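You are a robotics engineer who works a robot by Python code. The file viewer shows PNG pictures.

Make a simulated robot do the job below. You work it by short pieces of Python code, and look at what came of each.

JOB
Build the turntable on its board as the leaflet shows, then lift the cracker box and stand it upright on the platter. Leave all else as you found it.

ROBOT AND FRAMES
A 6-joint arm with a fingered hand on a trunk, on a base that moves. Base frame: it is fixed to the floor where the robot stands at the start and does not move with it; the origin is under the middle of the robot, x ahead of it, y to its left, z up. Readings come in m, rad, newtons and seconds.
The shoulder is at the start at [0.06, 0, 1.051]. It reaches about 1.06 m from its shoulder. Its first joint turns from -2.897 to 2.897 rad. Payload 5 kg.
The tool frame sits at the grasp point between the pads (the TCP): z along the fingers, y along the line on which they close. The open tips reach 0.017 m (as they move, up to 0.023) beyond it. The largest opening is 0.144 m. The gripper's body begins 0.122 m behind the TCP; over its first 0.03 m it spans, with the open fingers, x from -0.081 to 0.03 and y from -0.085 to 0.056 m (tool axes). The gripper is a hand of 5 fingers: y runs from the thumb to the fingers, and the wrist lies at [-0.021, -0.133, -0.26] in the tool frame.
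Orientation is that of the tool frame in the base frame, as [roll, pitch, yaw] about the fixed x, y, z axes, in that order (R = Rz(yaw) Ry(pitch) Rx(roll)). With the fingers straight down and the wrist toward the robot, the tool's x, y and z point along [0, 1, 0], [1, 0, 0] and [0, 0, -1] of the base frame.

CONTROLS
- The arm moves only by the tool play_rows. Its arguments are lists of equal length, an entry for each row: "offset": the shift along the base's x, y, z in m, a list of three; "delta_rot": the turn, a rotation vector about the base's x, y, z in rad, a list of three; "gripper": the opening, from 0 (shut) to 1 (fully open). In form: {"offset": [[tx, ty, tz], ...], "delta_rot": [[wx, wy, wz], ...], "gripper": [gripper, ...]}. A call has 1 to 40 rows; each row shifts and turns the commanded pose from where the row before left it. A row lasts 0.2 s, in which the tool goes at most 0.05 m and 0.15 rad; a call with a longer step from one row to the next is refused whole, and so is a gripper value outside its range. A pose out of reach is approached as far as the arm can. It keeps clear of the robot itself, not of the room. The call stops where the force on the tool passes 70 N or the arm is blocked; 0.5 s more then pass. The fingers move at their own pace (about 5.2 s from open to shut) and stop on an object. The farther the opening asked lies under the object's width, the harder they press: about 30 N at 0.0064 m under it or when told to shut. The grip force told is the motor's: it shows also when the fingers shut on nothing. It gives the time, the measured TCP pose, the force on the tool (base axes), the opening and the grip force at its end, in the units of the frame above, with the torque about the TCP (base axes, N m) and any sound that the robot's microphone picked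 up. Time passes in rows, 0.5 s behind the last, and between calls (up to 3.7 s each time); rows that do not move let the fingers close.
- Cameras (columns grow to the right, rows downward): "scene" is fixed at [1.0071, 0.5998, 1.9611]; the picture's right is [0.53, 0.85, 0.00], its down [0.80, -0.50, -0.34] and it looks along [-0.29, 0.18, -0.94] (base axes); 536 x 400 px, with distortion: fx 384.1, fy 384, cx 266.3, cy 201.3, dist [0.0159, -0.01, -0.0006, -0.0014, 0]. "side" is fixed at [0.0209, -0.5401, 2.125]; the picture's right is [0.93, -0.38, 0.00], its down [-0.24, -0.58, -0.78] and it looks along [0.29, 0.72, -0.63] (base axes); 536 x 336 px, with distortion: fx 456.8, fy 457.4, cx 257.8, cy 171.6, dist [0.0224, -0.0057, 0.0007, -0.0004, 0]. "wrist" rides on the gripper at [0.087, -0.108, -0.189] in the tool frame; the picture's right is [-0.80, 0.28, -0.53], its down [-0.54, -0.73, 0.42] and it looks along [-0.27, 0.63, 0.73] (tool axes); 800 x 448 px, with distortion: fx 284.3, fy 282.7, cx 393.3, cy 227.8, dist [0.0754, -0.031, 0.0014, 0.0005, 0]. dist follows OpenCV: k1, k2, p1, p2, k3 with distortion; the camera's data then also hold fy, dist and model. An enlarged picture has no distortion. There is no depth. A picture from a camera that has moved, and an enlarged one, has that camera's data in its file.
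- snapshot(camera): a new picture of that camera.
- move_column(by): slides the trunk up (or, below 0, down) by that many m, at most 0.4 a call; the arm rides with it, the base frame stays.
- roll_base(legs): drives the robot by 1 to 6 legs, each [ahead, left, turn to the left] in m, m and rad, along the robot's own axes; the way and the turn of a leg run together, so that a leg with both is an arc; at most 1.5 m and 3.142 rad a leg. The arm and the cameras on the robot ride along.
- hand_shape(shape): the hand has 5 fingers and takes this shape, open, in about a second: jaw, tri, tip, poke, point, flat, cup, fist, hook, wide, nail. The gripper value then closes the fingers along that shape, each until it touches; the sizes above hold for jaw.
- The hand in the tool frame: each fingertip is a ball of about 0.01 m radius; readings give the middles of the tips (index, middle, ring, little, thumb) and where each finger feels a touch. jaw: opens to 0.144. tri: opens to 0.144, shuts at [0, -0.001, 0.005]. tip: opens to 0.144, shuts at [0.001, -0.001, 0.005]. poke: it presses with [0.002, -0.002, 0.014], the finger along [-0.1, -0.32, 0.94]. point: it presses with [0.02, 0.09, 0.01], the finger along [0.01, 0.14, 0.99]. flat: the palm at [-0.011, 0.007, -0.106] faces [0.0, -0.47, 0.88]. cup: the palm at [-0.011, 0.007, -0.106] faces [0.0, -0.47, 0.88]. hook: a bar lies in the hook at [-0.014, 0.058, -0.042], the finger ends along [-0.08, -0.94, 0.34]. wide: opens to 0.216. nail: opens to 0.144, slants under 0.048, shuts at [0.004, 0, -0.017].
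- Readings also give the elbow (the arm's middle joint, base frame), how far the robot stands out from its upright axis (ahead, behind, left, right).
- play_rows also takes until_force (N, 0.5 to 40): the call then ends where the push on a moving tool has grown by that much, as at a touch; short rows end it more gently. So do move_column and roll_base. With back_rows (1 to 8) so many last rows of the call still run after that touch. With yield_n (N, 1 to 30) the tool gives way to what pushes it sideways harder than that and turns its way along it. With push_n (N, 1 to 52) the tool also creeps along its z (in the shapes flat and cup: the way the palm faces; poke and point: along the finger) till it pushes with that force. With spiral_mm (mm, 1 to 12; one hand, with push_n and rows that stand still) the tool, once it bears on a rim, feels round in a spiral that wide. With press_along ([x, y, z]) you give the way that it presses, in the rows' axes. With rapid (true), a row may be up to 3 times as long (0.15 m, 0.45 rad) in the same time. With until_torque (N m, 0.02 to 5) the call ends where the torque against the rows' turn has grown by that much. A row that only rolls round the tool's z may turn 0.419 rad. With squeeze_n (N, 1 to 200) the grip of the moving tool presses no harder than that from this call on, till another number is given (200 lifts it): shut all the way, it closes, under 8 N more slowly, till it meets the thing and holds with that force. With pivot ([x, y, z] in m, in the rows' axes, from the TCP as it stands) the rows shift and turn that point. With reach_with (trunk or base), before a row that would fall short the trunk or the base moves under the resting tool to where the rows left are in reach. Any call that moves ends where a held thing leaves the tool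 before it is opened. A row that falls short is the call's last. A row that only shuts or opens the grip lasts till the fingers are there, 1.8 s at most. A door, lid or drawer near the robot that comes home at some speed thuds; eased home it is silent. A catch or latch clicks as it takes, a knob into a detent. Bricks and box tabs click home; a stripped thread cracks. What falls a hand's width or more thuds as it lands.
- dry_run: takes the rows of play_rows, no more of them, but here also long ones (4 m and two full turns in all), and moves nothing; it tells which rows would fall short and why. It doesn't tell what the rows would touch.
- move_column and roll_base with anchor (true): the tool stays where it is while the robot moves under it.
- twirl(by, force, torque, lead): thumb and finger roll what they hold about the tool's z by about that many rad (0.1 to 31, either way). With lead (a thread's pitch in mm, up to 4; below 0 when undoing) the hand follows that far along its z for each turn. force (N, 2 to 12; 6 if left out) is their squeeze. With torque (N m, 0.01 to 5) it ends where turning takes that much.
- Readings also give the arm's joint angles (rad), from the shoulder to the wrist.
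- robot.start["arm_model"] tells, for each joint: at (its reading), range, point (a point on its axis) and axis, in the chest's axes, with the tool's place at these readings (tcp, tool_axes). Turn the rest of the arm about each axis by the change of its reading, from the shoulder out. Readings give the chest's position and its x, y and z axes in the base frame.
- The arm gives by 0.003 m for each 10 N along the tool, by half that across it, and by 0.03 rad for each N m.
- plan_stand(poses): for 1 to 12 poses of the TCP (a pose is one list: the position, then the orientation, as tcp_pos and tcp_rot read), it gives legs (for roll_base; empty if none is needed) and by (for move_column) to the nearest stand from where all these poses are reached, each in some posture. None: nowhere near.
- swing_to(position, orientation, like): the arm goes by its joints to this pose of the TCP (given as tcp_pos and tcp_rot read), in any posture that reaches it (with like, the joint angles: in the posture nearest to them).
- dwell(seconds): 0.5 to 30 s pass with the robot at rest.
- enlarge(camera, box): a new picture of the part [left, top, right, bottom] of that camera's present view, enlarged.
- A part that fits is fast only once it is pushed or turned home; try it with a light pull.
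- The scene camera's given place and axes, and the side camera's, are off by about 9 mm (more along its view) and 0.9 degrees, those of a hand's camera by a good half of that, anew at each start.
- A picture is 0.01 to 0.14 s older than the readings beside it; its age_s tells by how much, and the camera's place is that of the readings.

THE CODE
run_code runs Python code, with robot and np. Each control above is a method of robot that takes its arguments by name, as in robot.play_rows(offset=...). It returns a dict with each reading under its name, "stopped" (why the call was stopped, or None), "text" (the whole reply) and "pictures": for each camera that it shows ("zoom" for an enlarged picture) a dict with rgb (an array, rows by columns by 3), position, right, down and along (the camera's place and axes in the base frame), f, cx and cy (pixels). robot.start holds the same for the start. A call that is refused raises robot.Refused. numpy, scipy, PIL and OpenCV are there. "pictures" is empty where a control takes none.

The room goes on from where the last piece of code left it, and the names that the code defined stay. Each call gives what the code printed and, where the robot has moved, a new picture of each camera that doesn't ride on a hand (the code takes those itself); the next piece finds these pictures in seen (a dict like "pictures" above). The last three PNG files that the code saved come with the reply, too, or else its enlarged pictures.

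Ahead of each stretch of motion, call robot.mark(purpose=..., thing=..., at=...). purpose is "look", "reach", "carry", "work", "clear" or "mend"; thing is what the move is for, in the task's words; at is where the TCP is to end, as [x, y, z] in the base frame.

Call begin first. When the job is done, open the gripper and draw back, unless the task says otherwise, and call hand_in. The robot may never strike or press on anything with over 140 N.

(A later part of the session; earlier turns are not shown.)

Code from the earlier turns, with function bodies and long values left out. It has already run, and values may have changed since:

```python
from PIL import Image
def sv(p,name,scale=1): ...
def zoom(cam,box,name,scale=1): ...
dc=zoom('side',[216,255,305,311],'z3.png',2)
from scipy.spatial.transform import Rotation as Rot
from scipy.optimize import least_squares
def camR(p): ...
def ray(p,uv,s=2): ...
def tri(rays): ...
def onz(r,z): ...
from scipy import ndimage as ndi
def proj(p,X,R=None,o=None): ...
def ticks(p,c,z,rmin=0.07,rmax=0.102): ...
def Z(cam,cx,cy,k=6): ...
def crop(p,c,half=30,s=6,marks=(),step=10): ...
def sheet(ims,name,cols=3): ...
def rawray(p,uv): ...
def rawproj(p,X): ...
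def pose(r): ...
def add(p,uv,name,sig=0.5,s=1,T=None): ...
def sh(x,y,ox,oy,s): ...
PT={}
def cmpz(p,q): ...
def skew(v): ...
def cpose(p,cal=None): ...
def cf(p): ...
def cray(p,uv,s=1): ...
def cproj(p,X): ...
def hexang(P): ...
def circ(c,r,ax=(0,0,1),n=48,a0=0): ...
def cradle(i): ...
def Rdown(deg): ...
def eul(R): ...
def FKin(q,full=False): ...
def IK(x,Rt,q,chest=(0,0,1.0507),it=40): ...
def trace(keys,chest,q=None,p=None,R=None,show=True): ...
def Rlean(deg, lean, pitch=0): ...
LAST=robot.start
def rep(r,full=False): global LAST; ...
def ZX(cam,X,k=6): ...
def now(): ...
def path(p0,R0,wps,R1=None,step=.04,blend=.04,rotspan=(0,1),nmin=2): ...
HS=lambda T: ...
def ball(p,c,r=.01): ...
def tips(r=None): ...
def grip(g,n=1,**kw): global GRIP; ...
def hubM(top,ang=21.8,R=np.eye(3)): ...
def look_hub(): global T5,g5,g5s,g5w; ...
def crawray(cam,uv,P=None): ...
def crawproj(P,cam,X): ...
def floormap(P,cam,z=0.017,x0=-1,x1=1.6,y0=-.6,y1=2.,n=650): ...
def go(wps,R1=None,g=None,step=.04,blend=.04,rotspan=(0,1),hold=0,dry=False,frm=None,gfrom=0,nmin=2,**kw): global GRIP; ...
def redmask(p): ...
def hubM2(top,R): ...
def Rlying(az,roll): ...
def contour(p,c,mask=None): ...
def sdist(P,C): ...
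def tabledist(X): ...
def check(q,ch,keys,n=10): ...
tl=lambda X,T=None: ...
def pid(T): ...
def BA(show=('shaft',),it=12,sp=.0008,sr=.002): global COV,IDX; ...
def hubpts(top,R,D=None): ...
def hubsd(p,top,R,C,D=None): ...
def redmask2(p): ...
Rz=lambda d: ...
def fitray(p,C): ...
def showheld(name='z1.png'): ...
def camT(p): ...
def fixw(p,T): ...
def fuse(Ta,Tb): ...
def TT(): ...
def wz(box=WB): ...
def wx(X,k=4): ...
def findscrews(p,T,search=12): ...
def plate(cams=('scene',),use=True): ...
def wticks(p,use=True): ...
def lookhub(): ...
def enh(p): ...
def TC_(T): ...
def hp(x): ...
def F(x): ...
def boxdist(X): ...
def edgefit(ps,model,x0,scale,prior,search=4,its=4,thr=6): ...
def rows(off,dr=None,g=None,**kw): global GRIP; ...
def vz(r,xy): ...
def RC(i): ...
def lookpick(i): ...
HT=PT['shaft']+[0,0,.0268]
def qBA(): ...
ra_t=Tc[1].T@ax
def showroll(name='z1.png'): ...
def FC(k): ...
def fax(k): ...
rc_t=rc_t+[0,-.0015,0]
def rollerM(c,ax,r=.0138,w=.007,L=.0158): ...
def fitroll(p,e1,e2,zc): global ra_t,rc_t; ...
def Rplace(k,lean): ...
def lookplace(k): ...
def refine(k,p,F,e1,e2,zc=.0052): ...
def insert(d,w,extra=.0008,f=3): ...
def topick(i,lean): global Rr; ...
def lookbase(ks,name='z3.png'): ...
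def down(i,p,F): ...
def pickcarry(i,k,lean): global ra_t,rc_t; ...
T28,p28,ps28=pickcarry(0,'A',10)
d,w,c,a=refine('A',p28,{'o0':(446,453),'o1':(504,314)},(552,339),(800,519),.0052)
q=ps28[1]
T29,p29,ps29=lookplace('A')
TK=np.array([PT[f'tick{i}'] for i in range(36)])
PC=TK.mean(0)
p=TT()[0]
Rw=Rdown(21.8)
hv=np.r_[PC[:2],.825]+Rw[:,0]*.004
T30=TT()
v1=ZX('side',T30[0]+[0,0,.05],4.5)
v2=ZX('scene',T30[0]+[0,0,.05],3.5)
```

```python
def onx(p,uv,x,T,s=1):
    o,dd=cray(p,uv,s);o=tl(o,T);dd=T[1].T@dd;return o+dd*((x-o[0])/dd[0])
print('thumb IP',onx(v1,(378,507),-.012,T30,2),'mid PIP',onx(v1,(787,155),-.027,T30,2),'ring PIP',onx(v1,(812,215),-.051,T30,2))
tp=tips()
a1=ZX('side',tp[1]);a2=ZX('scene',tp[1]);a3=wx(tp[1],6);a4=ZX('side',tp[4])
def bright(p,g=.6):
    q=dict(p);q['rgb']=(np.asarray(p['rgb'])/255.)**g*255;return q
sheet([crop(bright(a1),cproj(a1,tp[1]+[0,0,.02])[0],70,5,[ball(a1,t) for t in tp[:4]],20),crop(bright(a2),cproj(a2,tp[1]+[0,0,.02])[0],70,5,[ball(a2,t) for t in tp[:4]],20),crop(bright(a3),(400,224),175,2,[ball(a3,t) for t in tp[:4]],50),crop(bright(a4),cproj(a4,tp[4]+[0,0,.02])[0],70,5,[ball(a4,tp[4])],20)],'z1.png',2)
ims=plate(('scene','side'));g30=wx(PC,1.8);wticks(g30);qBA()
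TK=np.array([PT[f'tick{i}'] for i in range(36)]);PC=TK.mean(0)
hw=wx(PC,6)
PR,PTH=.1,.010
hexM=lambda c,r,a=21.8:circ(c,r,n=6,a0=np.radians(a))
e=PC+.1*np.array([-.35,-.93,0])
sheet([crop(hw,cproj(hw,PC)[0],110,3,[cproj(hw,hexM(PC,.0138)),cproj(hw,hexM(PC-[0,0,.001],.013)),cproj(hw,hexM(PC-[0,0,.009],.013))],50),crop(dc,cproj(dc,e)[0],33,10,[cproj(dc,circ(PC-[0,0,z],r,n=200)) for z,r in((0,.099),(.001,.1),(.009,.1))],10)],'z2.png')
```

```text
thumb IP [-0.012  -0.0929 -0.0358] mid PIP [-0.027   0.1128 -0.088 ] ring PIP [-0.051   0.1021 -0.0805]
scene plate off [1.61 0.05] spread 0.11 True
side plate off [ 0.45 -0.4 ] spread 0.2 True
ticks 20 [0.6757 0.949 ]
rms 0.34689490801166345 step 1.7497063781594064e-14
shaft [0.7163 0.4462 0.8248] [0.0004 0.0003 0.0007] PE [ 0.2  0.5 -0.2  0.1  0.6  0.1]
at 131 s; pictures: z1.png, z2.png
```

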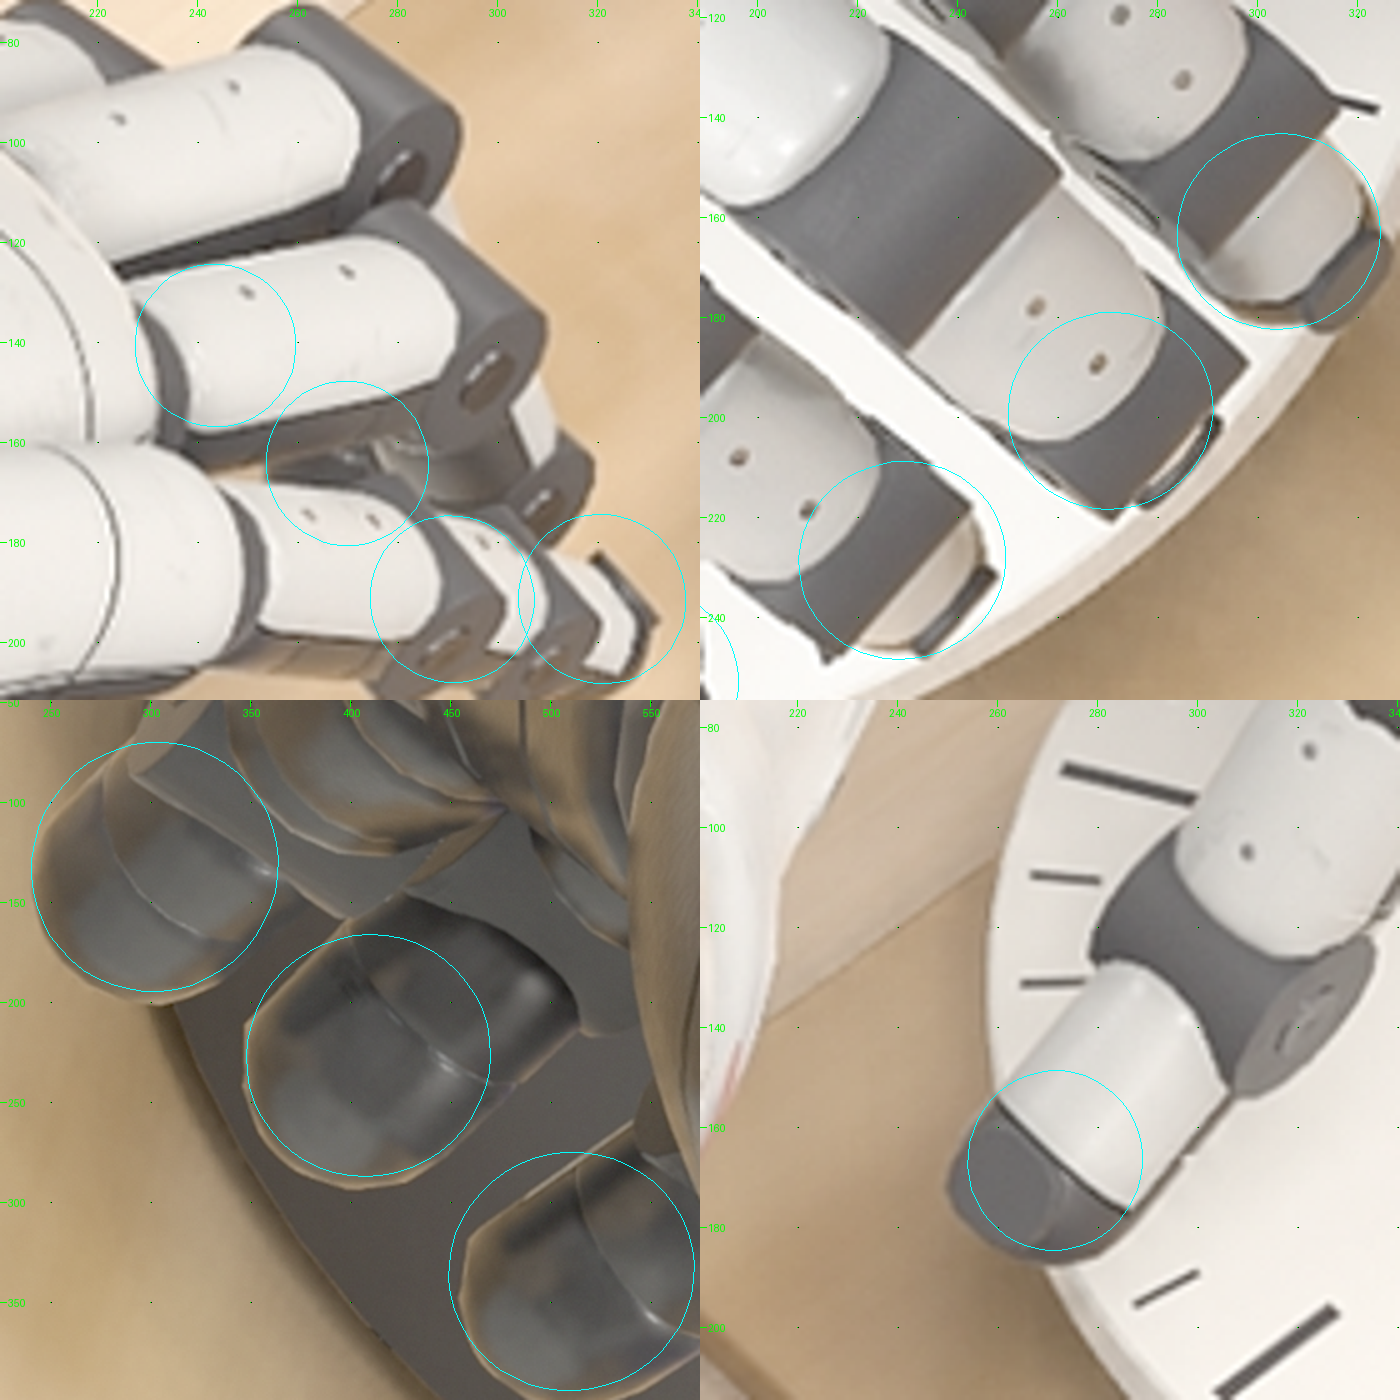

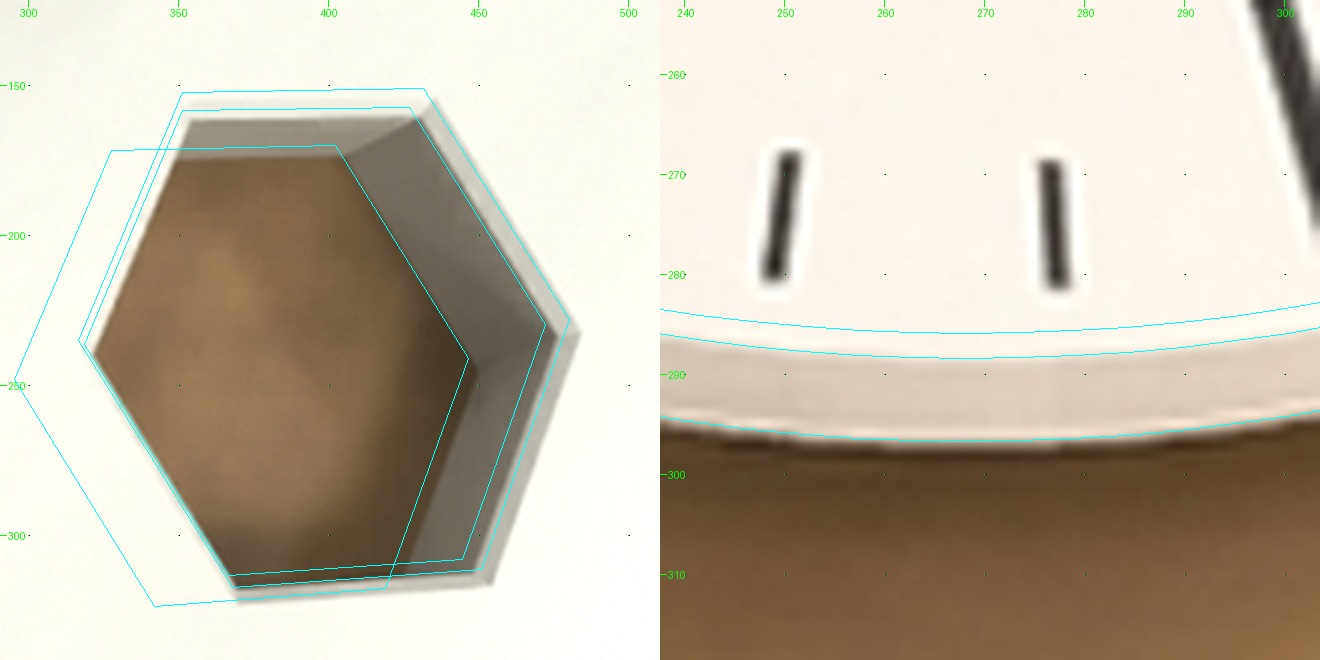

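```python
tw=wz([300,336,500,448]);sv(tw,'z1.png',1.5)
wr=robot.snapshot(camera='wrist')['pictures']['wrist'];wr=fixw(wr,T30)
xa=T30[1][:,0]
o1,d1=cray(v1,(378,507),2);o2,d2=crawray('wrist',(357.3,425),wr)
X,e=tri([(o1+xa*.012,d1),(o2-xa*.012,d2)]);print('IP',tl(X,T30),e)
for u,v in(((385,425),(428.3,423.8)),((368,455),(404.8,443.8))):
    X,e=tri([cray(v1,u,2),crawray('wrist',v,wr)]);print(tl(X,T30),e)
```

```text
IP [-0.0017 -0.0923 -0.038 ] 0.0016724009196153419
[-0.0063 -0.0831 -0.0704] 1.4364839384257813e-05
[-0.0051 -0.0914 -0.0586] 0.00034762097786061625
at 131 s; pictures: z1.png
```

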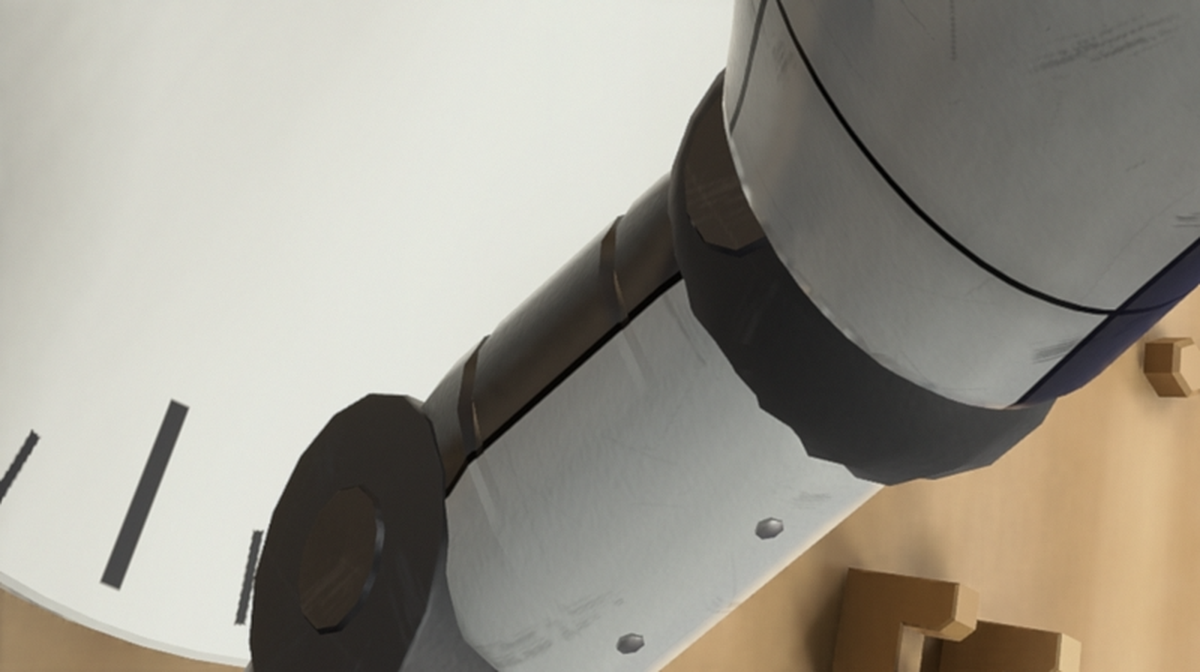

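```python
Rc=Rlean(21.8,0,1.3);print(Rc)
IT=np.array([.0003,.057,.006])
tg=PC-Rc[:,1]*.0008+[0,0,-.004]-Rc@IT;print(tg)
c=check(np.array(LAST['joint angles']),LAST['chest position'],[(tg+[0,0,.02],Rc),(tg,Rc),(tg+[0,0,.1],Rc),(tg+HT-PC+[0,0,.03],Rc)]);print(c);assert c[3]>.1
robot.mark(purpose='reach',thing='platter',at=tg.tolist())
rep(robot.hand_shape(shape='tip'));GRIP=1.
go([tg+[0,0,.02]],Rc,.65,frm=TT(),nmin=9)
def lookplat(pc=None,R=np.eye(3),name='z1.png'):
    pc=PC if pc is None else pc
    T=TT();tp=tips();p1=wx(pc+[0,0,.005],6);p2=wx(tp[4],4);p3=ZX('side',(tp[0]+tp[4])/2);p4=ZX('scene',pc)
    M=[pc+m@R.T for m in(hexM([0,0,0],.0138),hexM([0,0,-.009],.013),circ([0,0,-.001],.1,n=120),circ([0,0,-.009],.1,n=120))]
    mk=lambda p:[cproj(p,m) for m in M]+[ball(p,tp[0],.0095),ball(p,tp[4],.0113)]
    sheet([crop(bright(p1,.75),(400,224),175,2,mk(p1),50),crop(bright(p2,.75),(400,224),175,2,mk(p2),50),crop(bright(p3,.75),cproj(p3,(tp[0]+tp[4])/2)[0],(116,87),3,mk(p3),50),crop(p4,cproj(p4,pc)[0],(116,87),3,mk(p4),50)],name,2)
    return T,(p1,p2,p3,p4)
T31,P31=lookplat();plate(('scene','side'));wticks(wx(PC,1.8));qBA();print(tl(PC,TC_(T31)))
```

```text
[[-0.3714  0.9282  0.0211]
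 [ 0.9285  0.3713  0.0084]
 [ 0.      0.0227 -0.9997]]
[0.3638 0.4187 0.786 ]
(array([-0.6454,  0.4733,  0.    ,  1.3381, -0.4697,  0.8097,  0.1974]), np.float64(3.3736331511600645e-06), np.float64(0.07296217382074534), np.float64(0.38490695017784615), np.float64(0.15982802623320114))
t 132.0 stop None | p [0.4172 0.4436 0.8246] yaw 21.73 z [ 0.0033 -0.0041 -1.    ] | F [0.3, 0.1, -0.1] M [-0.01, 0.0, -0.01] w 0.1341 ff 0.1
   fingertips [[0.0004, 0.0782, 0.0045], [-0.0126, -0.0041, -0.061], [-0.0349, -0.009, -0.0738], [-0.0524, -0.0117, -0.0822], [0.0019, -0.0844, 0.0021]]
   joint angles [-1.025, 0.103, 0.0, 1.969, -0.845, 0.73, 0.894]
   chest position [-0.0017, -0.0073, 0.9012]
t 134.4 stop None | p [0.363  0.4185 0.8062] yaw 21.84 z [ 0.0173  0.0123 -0.9998] | F [-0.1, 0.0, -1.0] M [0.04, 0.01, 0.02] w 0.0934 ff 0.0
   fingertips [[0.0, 0.0571, 0.0058], [-0.0129, -0.0052, -0.0673], [-0.0353, -0.0101, -0.0791], [-0.0521, -0.0103, -0.0877], [0.0, -0.058, 0.0032]]
   joint angles [-1.105, -0.014, 0.0, 2.162, -0.963, 0.696, 1.105]
   joints allow a turn about the tool's z of [3.316, -0.349]
   chest position [-0.0018, -0.0074, 0.9012]
scene plate off [-0.51  0.72] spread 0.17 True
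side plate off [0.2  0.49] spread 0.19 True
ticks 16 [-0.5785 -0.1279]
rms 0.3391943251129569 step 2.0936155447330687e-15
shaft [0.7163 0.4462 0.8249] [0.0004 0.0003 0.0007] PE [ 0.1 -0.2 -0.1  0.7 -0.3 -0.5]
[0.0011 0.0581 0.0222]
at 134 s; pictures: scene, side, z1.png
```

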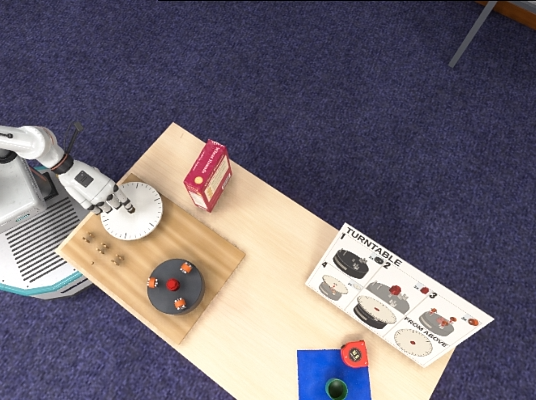

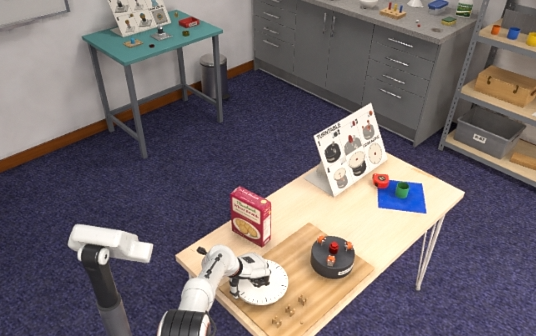

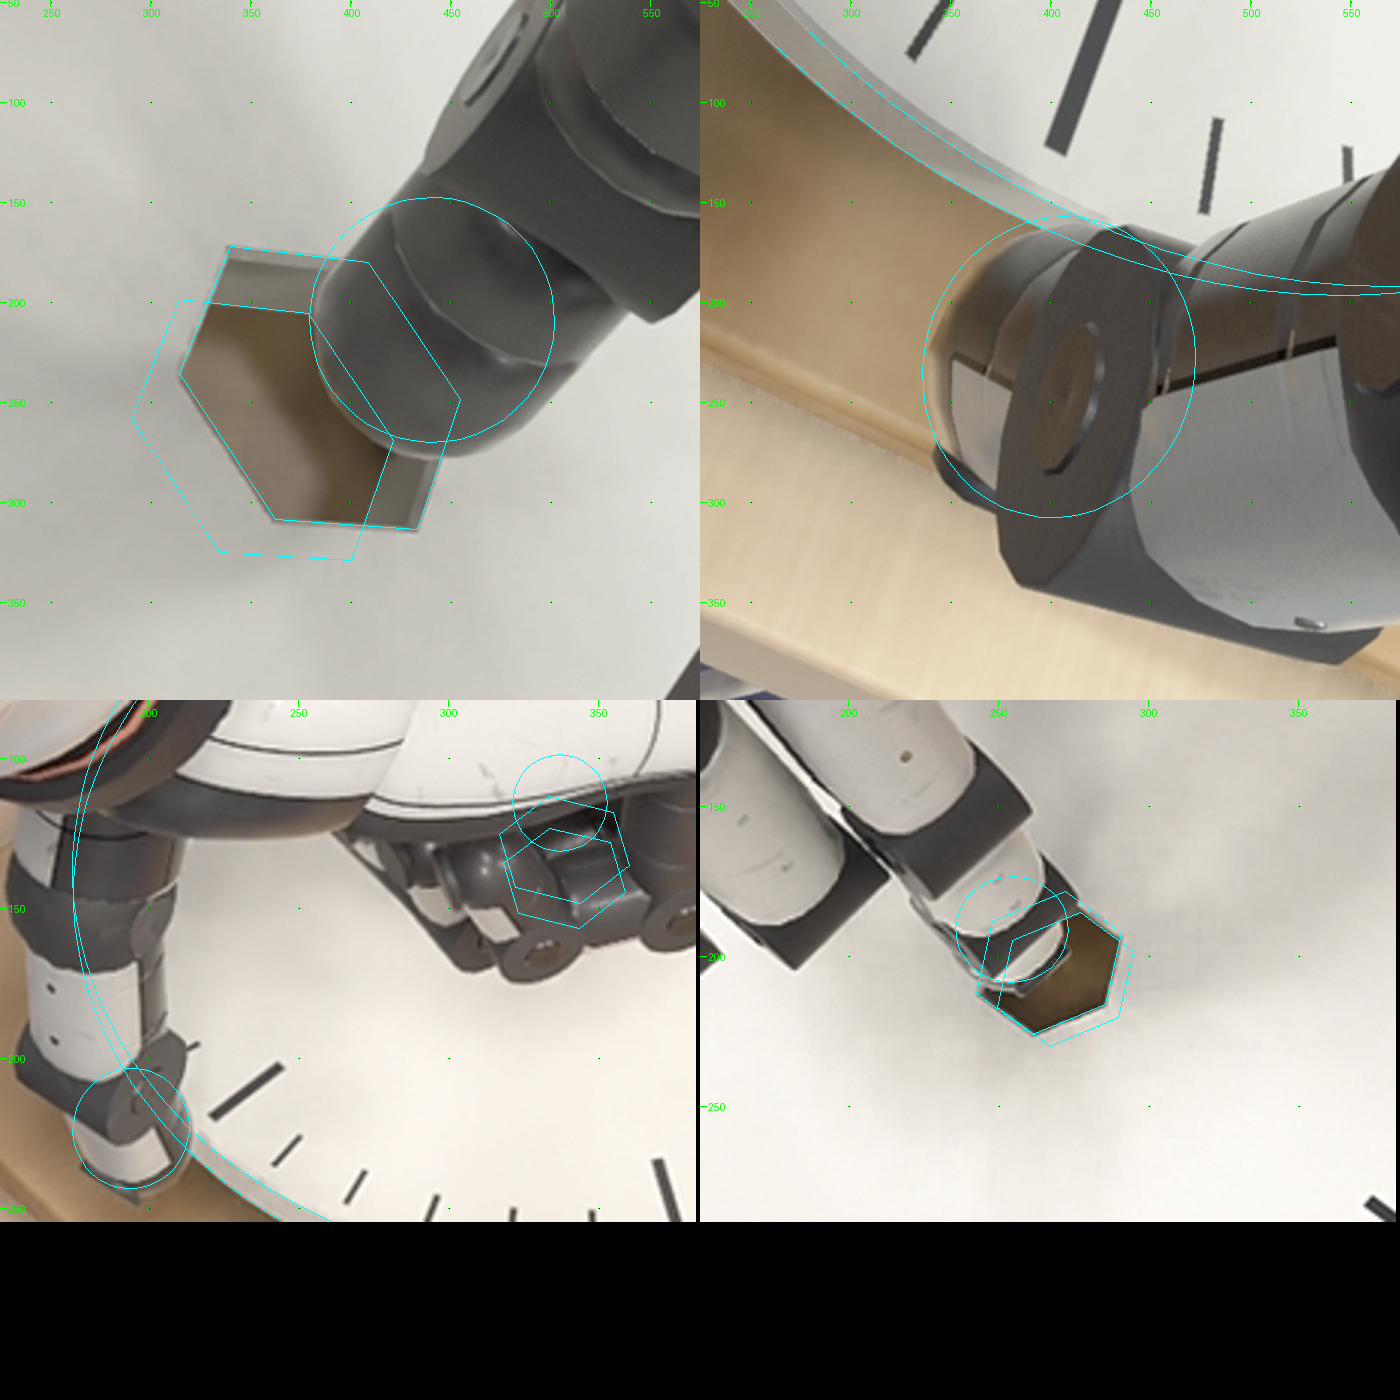

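```python
IT=np.array([-.001,.0569,.0064]);Rc=Rlean(21.8,0,1.7);Tc=TC_(T31)
TK=np.array([PT[f'tick{i}'] for i in range(36)]);PC=TK.mean(0)
tg=PC-Rc[:,1]*.0009+[0,0,-.0038]-Rc@IT;d=tg-Tc[0];w=Rot.from_matrix(Rc@Tc[1].T).as_rotvec();print(d,w)
rows([[d[0],d[1],-.002]]+[[0,0,(d[2]+.002)/4]]*4,[w]+[[0,0,0]]*4,until_force=3)
T32,P32=lookplat();plate(('scene','side'));g=wx(PC,1.8);wticks(g,False);qBA();print(tl(PC,TC_(T32)),tips()[[0,4]]-PC)
```

```text
[-0.0003  0.0022 -0.0201] [-0.0018 -0.0107  0.0001]
t 136.1 stop stopped in row 5: the force on the tool changed by as much as was asked; the commanded pose now lies on the row's line, as far along as the tool got | p [0.3634 0.4212 0.7907] yaw 21.79 z [ 0.0314  0.0093 -0.9995] | F [0.0, 0.2, 0.4] M [-0.02, 0.0, 0.0] w 0.0935 ff 0.1
   fingertips [[0.0, 0.0571, 0.0058], [-0.0129, -0.0052, -0.0673], [-0.0353, -0.0101, -0.0791], [-0.0521, -0.0103, -0.0877], [0.0, -0.058, 0.0032]]
   joint angles [-1.121, 0.014, 0.0, 2.18, -1.04, 0.674, 1.206]
   joints allow a turn about the tool's z of [3.316, -0.349]
   chest position [-0.0018, -0.0074, 0.9011]
   stopped in row 5 the force on the tool changed by as much as was asked; the commanded pose now lies on the row's line, as far along as the tool got
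scene plate off [-1.11  0.85] spread 0.12 True
side plate off [0.26 1.75] spread 0.29 True
ticks 15 [-0.7254 -1.1561]
rms 0.3376131664165096 step 3.138644644195202e-14
shaft [0.7163 0.4462 0.8249] [0.0004 0.0003 0.0007] PE [-0.1 -0.6 -0.4  0.5 -0.1  0.1]
[-0.0021  0.0578  0.0067] [[-0.0009  0.002   0.0015]
 [-0.1078 -0.0407  0.0003]]
at 136 s; pictures: scene, side, z1.png
```

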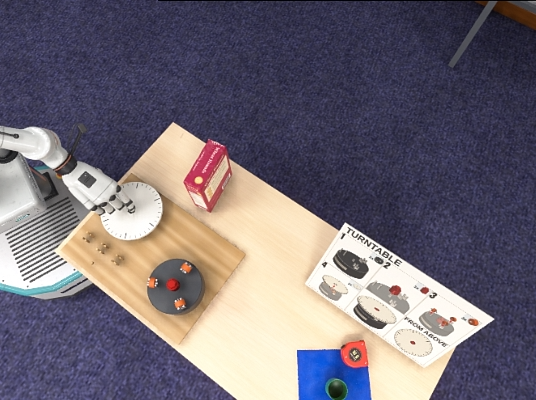

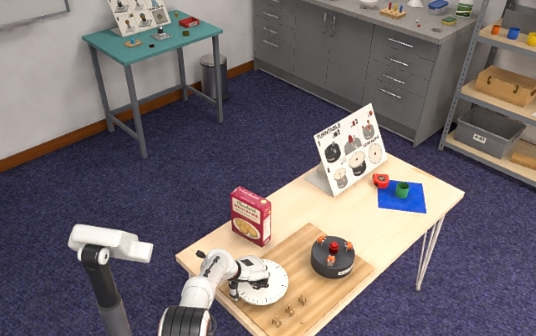

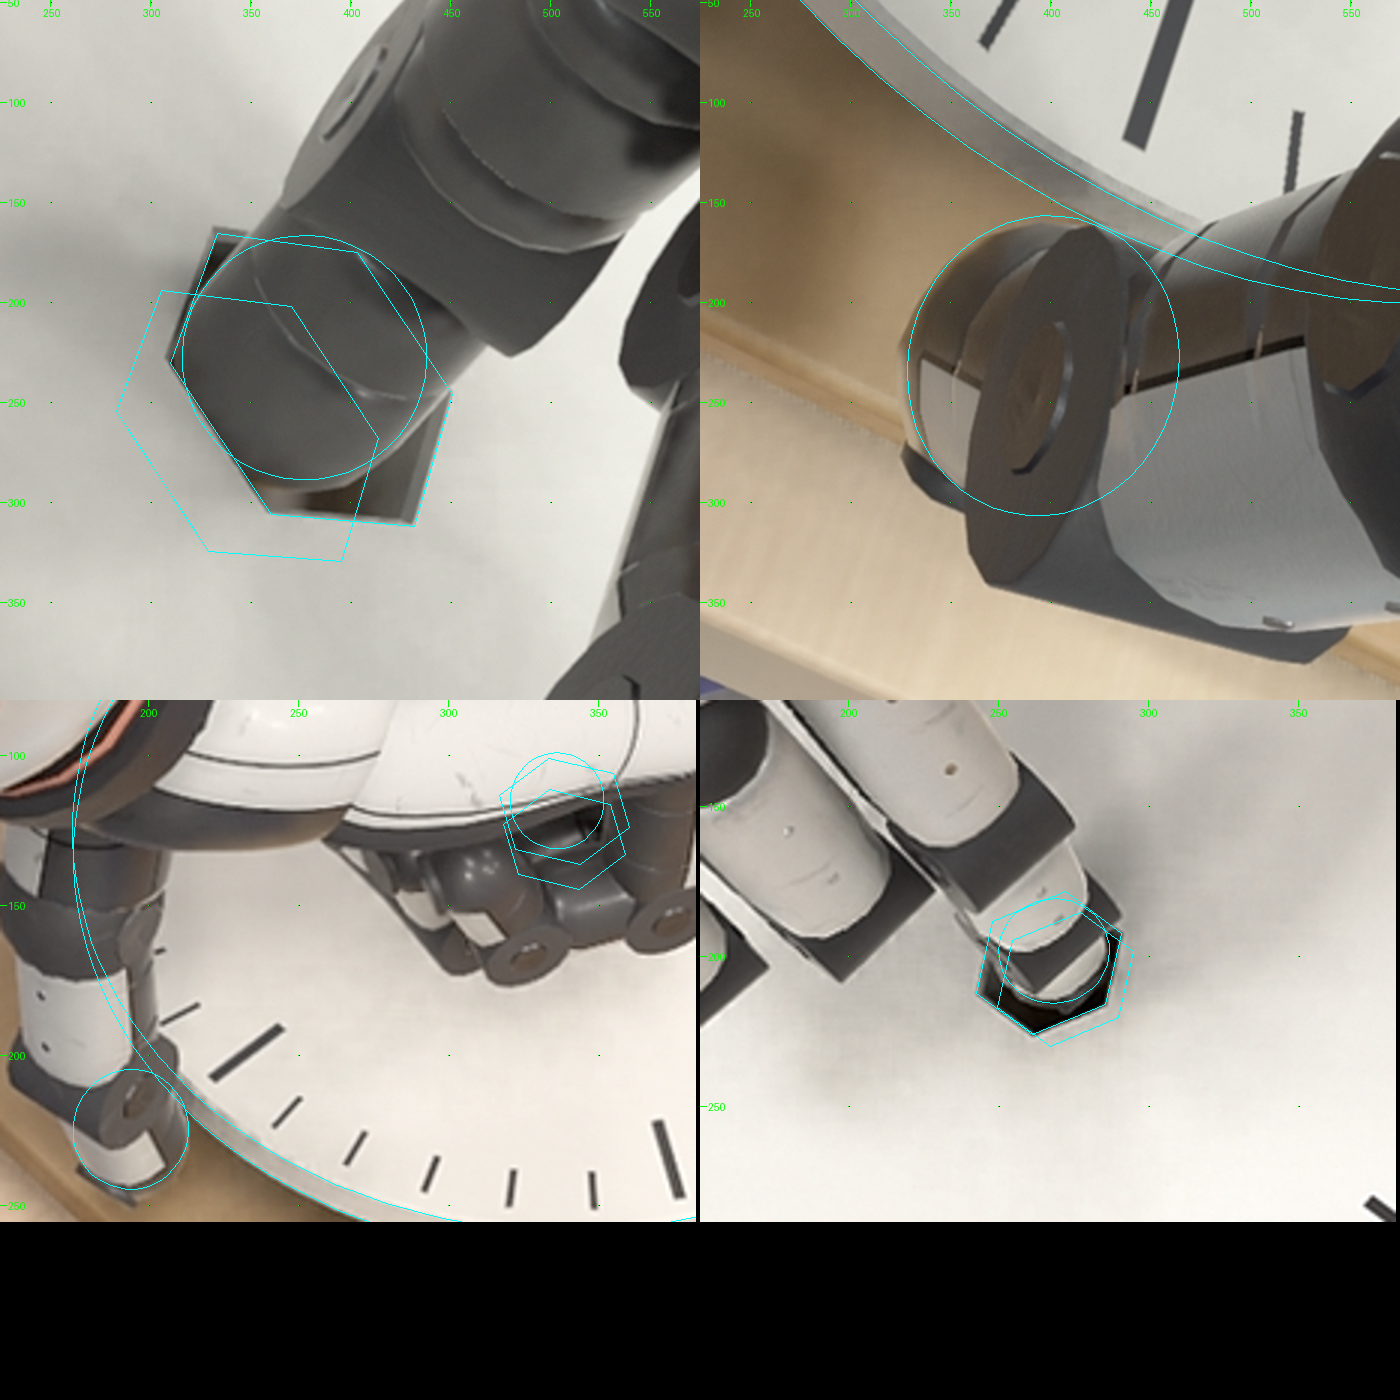

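```python
o=-Rc[:,0]*.0015-Rc[:,1]*.0005
rows([[o[0],o[1],-.0003],[0,0,-.0019],[0,0,-.0019]],until_force=3)
T33,P33=lookplat();plate(('scene','side'));g=wx(PC,1.8);wticks(g,False);qBA();print(tl(PC,TC_(T33)),tips()[[0,4]]-PC)
```

```text
t 137.3 stop stopped in row 3: the force on the tool changed by as much as was asked; the commanded pose now lies on the row's line, as far along as the tool got | p [0.3635 0.4203 0.7894] yaw 21.79 z [ 0.0314  0.0093 -0.9995] | F [0.6, 0.2, 0.5] M [0.01, -0.02, 0.02] w 0.0938 ff 0.2
   fingertips [[0.0, 0.0571, 0.0058], [-0.0129, -0.0052, -0.0673], [-0.0353, -0.0101, -0.0791], [-0.0521, -0.0103, -0.0877], [0.0, -0.058, 0.0032]]
   joint angles [-1.119, 0.012, 0.0, 2.182, -1.038, 0.672, 1.206]
   joints allow a turn about the tool's z of [3.316, -0.349]
   chest position [-0.0018, -0.0074, 0.9011]
   stopped in row 3 the force on the tool changed by as much as was asked; the commanded pose now lies on the row's line, as far along as the tool got
scene plate off [-1.88 -0.81] spread 0.19 True
side plate off [-0.66  0.83] spread 0.29 True
ticks 15 [-0.5306 -0.6614]
rms 0.33666945648609786 step 3.5435287296430636e-14
shaft [0.7163 0.4462 0.825 ] [0.0004 0.0003 0.0007] PE [-0.5 -0.5  0.2  0.3 -0.4 -0. ]
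[-0.0015  0.058   0.0066] [[-0.0008  0.0011  0.0002]
 [-0.1077 -0.0416 -0.001 ]]
at 137 s; pictures: scene, side, z1.png
```

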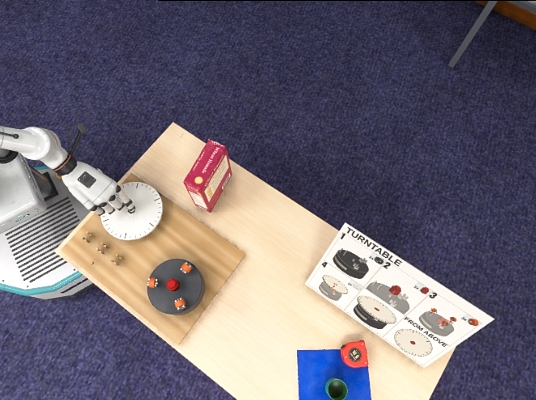

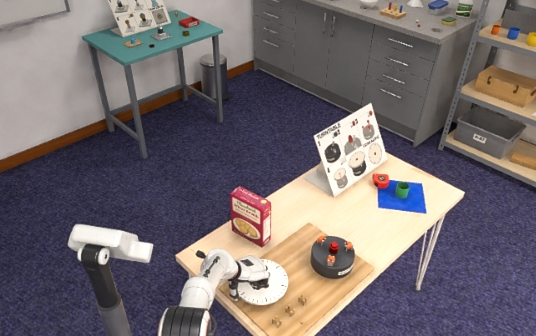

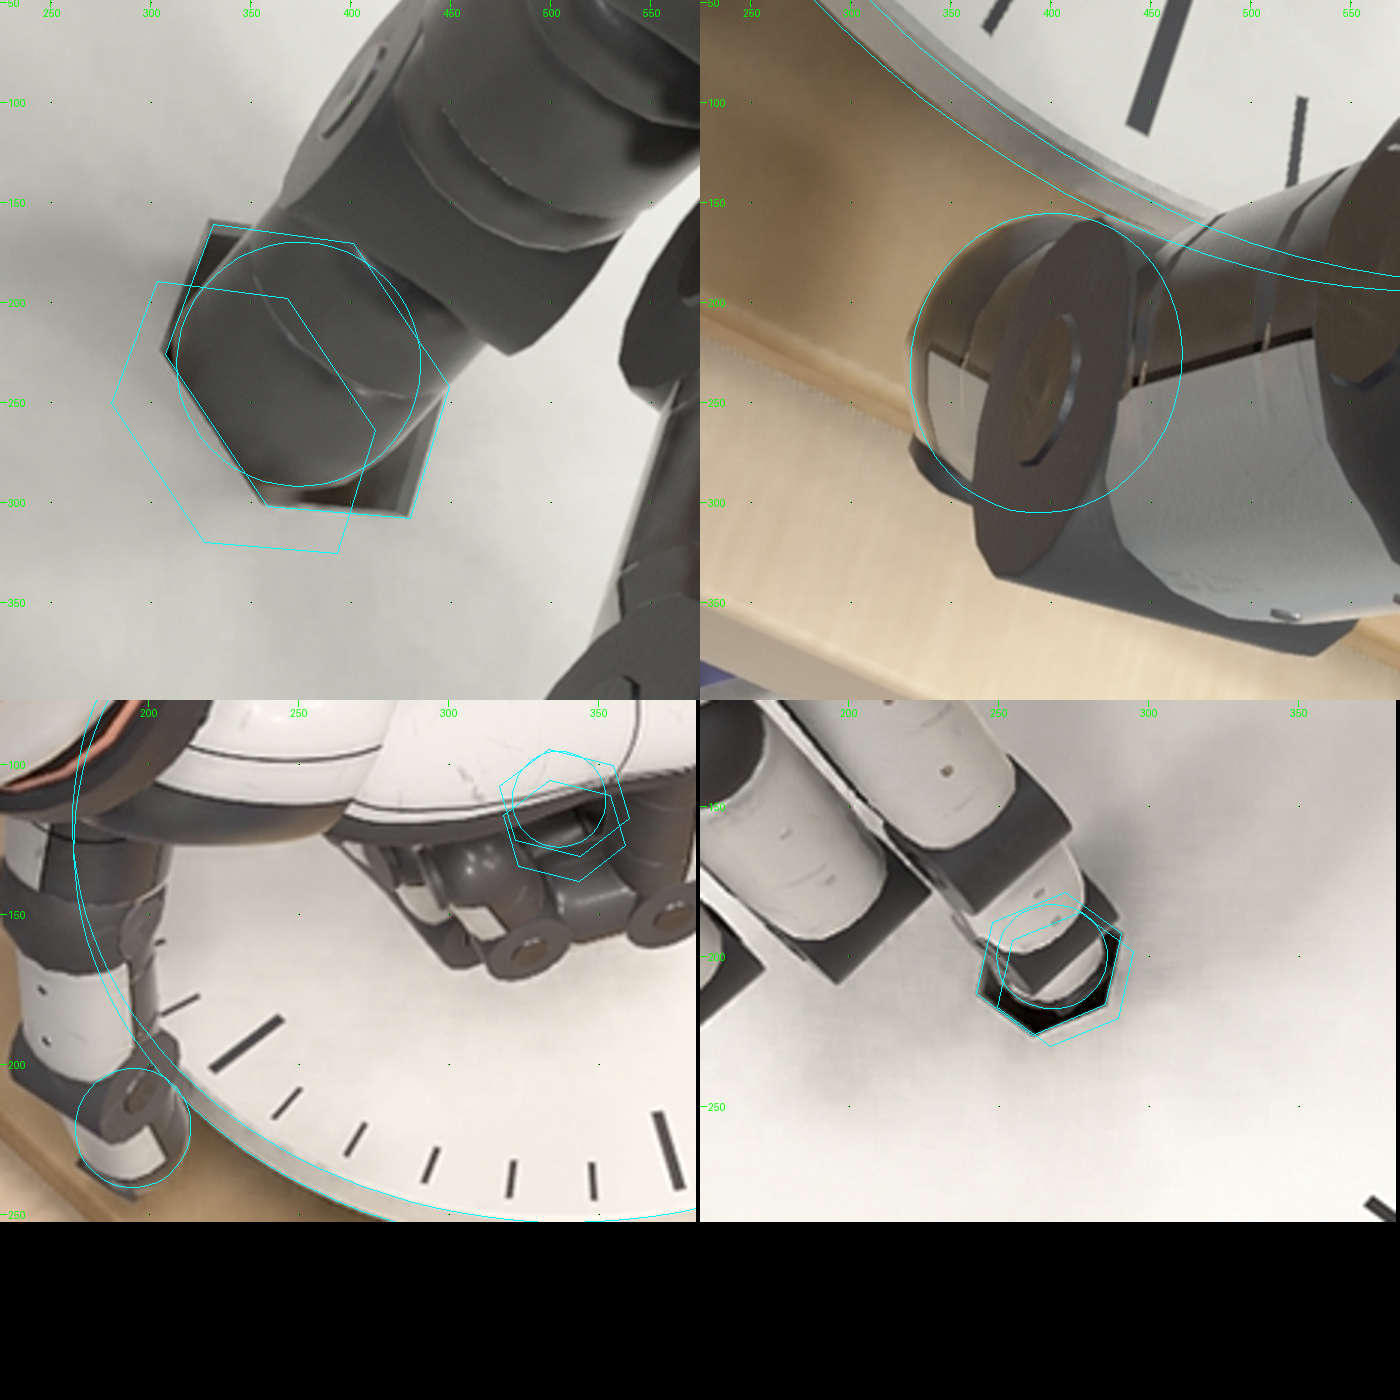

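```python
Rc2=Rlean(21.8,0,3.3);w=Rot.from_matrix(Rc2@Rc.T).as_rotvec()
o=(Rc-Rc2)@IT+[0,0,-.0006]-Rc[:,0]*.0005;print(o,w)
rows([o],[w])
grip(0,3,squeeze_n=10)
T34,P34=lookplat()
```

```text
[ 0.0001 -0.0005 -0.0022] [ 0.0104 -0.0259 -0.    ]
t 138.4 stop None | p [0.3636 0.4183 0.7876] yaw 21.86 z [ 0.059   0.0183 -0.9981] | F [-1.0, 0.5, 2.0] M [0.05, -0.1, 0.05] w 0.0934 ff 0.0
   fingertips [[0.0, 0.0571, 0.0058], [-0.0129, -0.0052, -0.0673], [-0.0353, -0.0101, -0.0791], [-0.0521, -0.0103, -0.0877], [0.0, -0.058, 0.0032]]
   touch [[0.0045, 0.062, 0.0167], None, None, None, None]
   joint angles [-1.129, 0.007, 0.0, 2.204, -1.108, 0.667, 1.278]
   joints allow a turn about the tool's z of [3.142, -0.349]
   chest position [-0.0018, -0.0074, 0.9012]
t 140.1 stop None | p [0.3638 0.4181 0.7878] yaw 21.87 z [ 0.0616  0.0172 -0.998 ] | F [1.2, -0.3, 1.2] M [0.09, -0.22, 0.06] w 0.0835 ff 9.7
   mean force [0.36, 0.4, 1.84]
   fingertips [[0.0006, 0.0542, 0.0066], [-0.0118, -0.0056, -0.0798], [-0.0352, -0.009, -0.0897], [-0.0518, -0.0096, -0.0982], [-0.0001, -0.0502, 0.0038]]
   touch [[-0.0008, 0.0496, 0.01], None, None, None, [0.0012, -0.0418, 0.0049]]
   joint angles [-1.129, 0.005, 0.0, 2.208, -1.117, 0.665, 1.286]
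   joints allow a turn about the tool's z of [3.142, -0.349]
   chest position [-0.0018, -0.0074, 0.9012]
at 140 s; pictures: scene, side, z1.png
```

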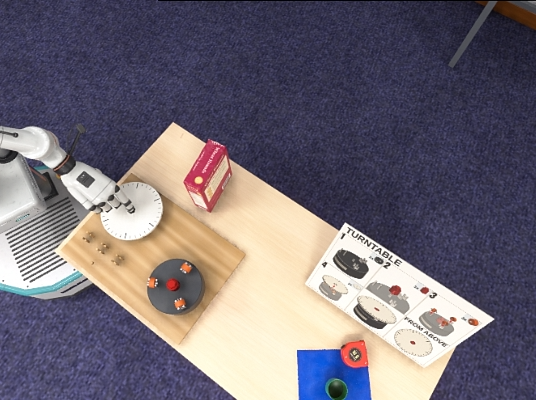

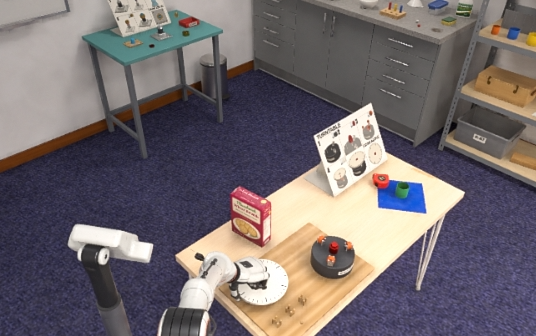

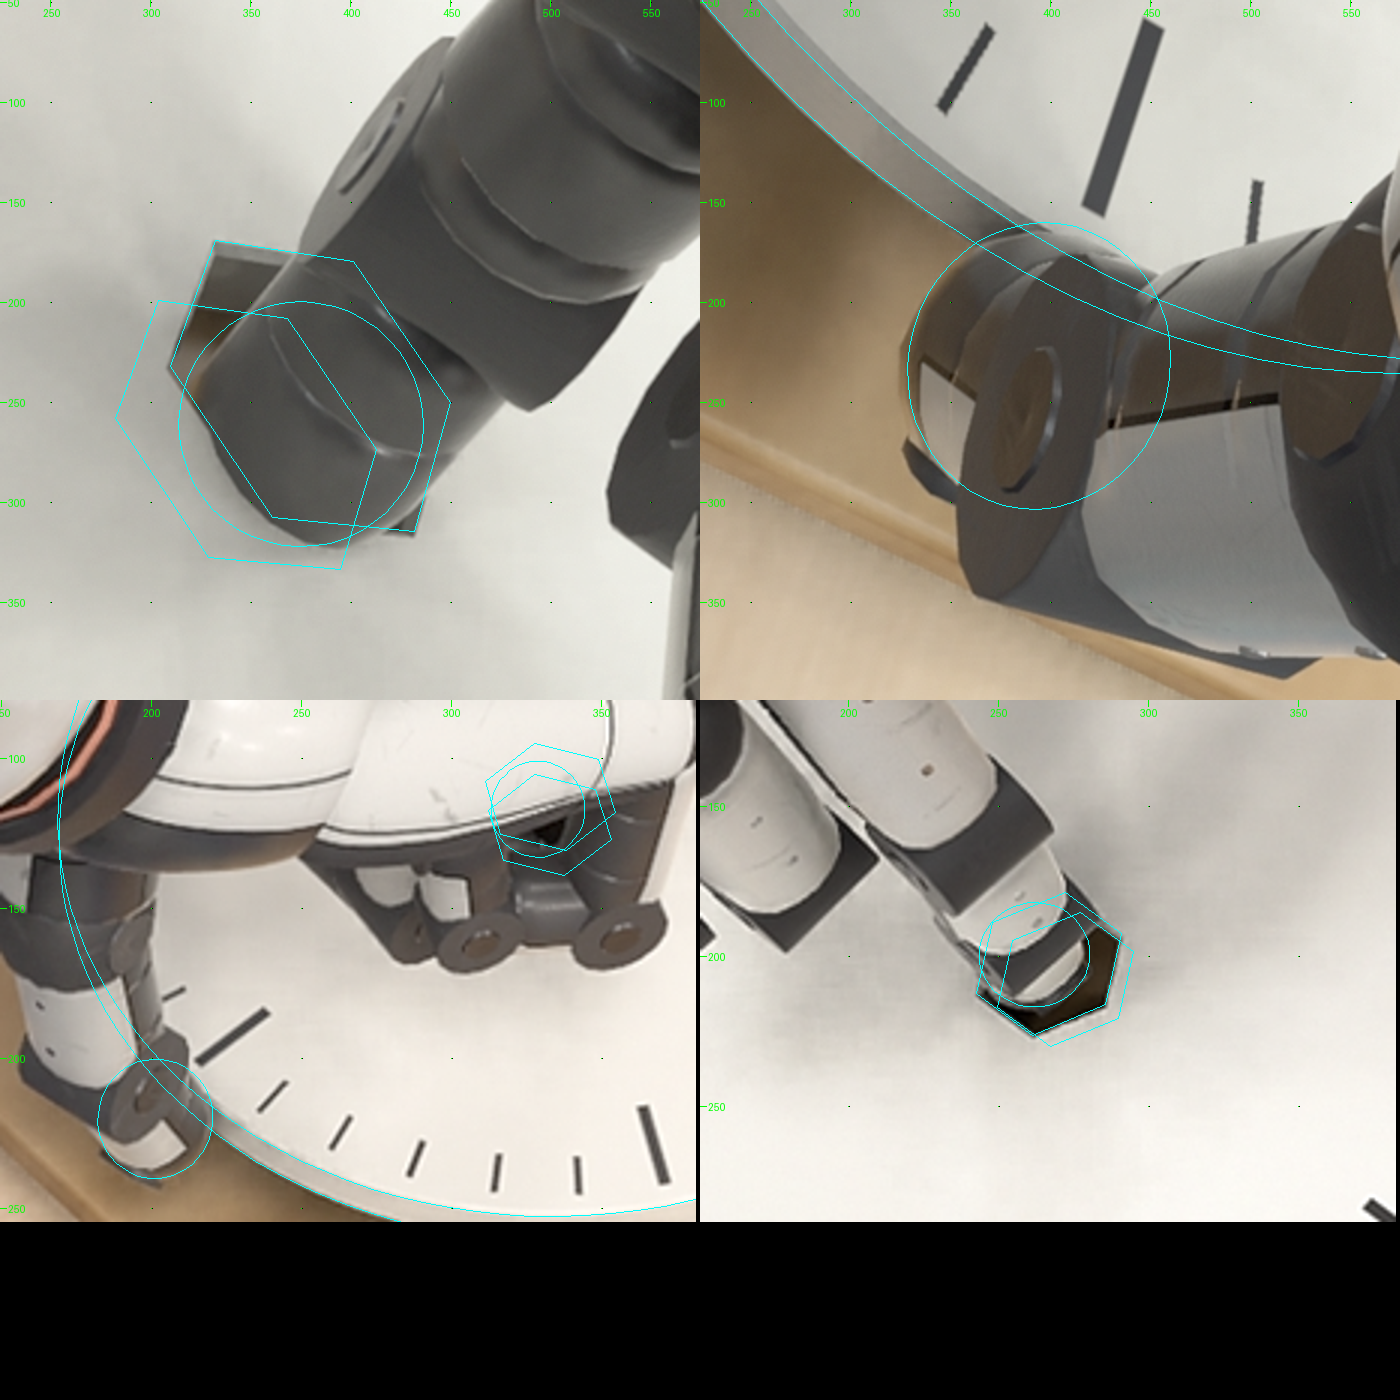

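```python
TKL=np.array([PT[f'tick{i}'] for i in range(36)]);PC=TKL.mean(0);TKL=TKL-PC;TKL[:,2]=0
def blobs(p):
    g=np.asarray(p['rgb']).astype(float).mean(2);bg=ndi.median_filter(g,21);d=np.clip(bg-g,0,None)
    lab,n=ndi.label((d>40)&(bg>140),np.ones((3,3)));B=[]
    for i,s in enumerate(ndi.find_objects(lab)):
        if s[0].start<5 or s[1].start<5 or s[0].stop>g.shape[0]-5 or s[1].stop>g.shape[1]-5: continue
        s=tuple(slice(a.start-5,a.stop+5) for a in s);m=lab[s]==i+1
        if m.sum()<8: continue
        ring=ndi.binary_dilation(m,iterations=3)&~ndi.binary_dilation(m,iterations=2)
        if g[s][ring].min()>130:
            v,u=ndi.center_of_mass(d[s]*ndi.binary_dilation(m));B.append((u+s[1].start,v+s[0].start))
    return np.array(B).reshape(-1,2)
def fitplat(ps,c0,R0=np.eye(3)):
    Bs=[blobs(p) for p in ps];x=np.zeros(6)
    un=lambda x:(c0+x[:3],Rot.from_rotvec(x[3:]).as_matrix()@R0)
    for gate in(11,6,3,1.5):
        c,R=un(x);M=[]
        for p,B in zip(ps,Bs):
            if len(B)==0: M.append((np.zeros(36,bool),B));continue
            D=np.linalg.norm(cproj(p,c+TKL@R.T)[:,None]-B[None],axis=2);ok=D.min(1)<gate;M.append((ok,B[D.argmin(1)][ok]))
        def F(x):
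            c,R=un(x);return np.concatenate([(cproj(p,c+TKL@R.T)[ok]-b).ravel() for p,(ok,b) in zip(ps,M)])
        S=least_squares(F,x,x_scale=[.001]*3+[.01]*3,loss='soft_l1',f_scale=.5);x=S.x
    print('ticks',[int(m[0].sum()) for m in M],'rms %.2f'%np.sqrt(np.mean(S.fun**2)));return un(x)
def platnow():
    global pc_t,pR_t
    T=TT();c0=T[0]+T[1]@pc_t;R0=T[1]@pR_t
    cw,Rw_=fitplat([wx(c0+T[1][:,0]*.03,1.8)],c0,R0);pc_t=tl(cw,T);pR_t=T[1].T@Rw_
    c,R=fitplat([ZX('scene',c0),ZX('side',c0)],cw,Rw_)
    print('in tool',pc_t,'| wrist',cw,np.degrees(Rot.from_matrix(Rw_).as_rotvec()).round(2),'| fixed',c,np.degrees(Rot.from_matrix(R).as_rotvec()).round(2))
    return c,R
pc_t=tl(PC,T34);pR_t=T34[1].T
platnow()
robot.mark(purpose='carry',thing='platter',at=(T34[0]+HT-PC).tolist())
rows([[0,0,.002],[0,0,.003],[0,0,.004],[0,0,0],[0,0,0]])
c,R=platnow();T35,P35=lookplat(c,R)
```

```text
ticks [19] rms 0.08
ticks [29, 22] rms 0.06
in tool [0.0005 0.0582 0.0067] | wrist [0.4173 0.4405 0.7853] [ 0.02  0.04 -0.26] | fixed [0.4177 0.4403 0.7853] [ 0.    0.01 -0.21]
t 141.2 stop None | p [0.3637 0.4181 0.7967] yaw 21.87 z [ 0.0616  0.0172 -0.998 ] | F [-0.8, -0.6, 0.7] M [0.09, -0.18, 0.03] w 0.0804 ff 9.8
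   mean force [-1.31, 0.16, 0.64]
   fingertips [[-0.0003, 0.0511, 0.006], [-0.0118, -0.004, -0.083], [-0.0351, -0.0066, -0.0931], [-0.0512, -0.0084, -0.1003], [-0.0001, -0.0502, 0.0038]]
   touch [[-0.0002, 0.0462, 0.0121], None, None, None, [0.0014, -0.0408, 0.0045]]
   joint angles [-1.127, -0.009, 0.0, 2.201, -1.093, 0.679, 1.25]
   joints allow a turn about the tool's z of [3.316, -0.349]
   chest position [-0.0019, -0.0074, 0.9012]
ticks [19] rms 0.07
ticks [30, 22] rms 0.07
in tool [0.0003 0.0582 0.0121] | wrist [0.4187 0.4403 0.7876] [-0.73  2.83 -0.37] | fixed [0.4186 0.4398 0.7881] [-0.81  2.79 -0.35]
at 141 s; pictures: scene, side, z1.png
```

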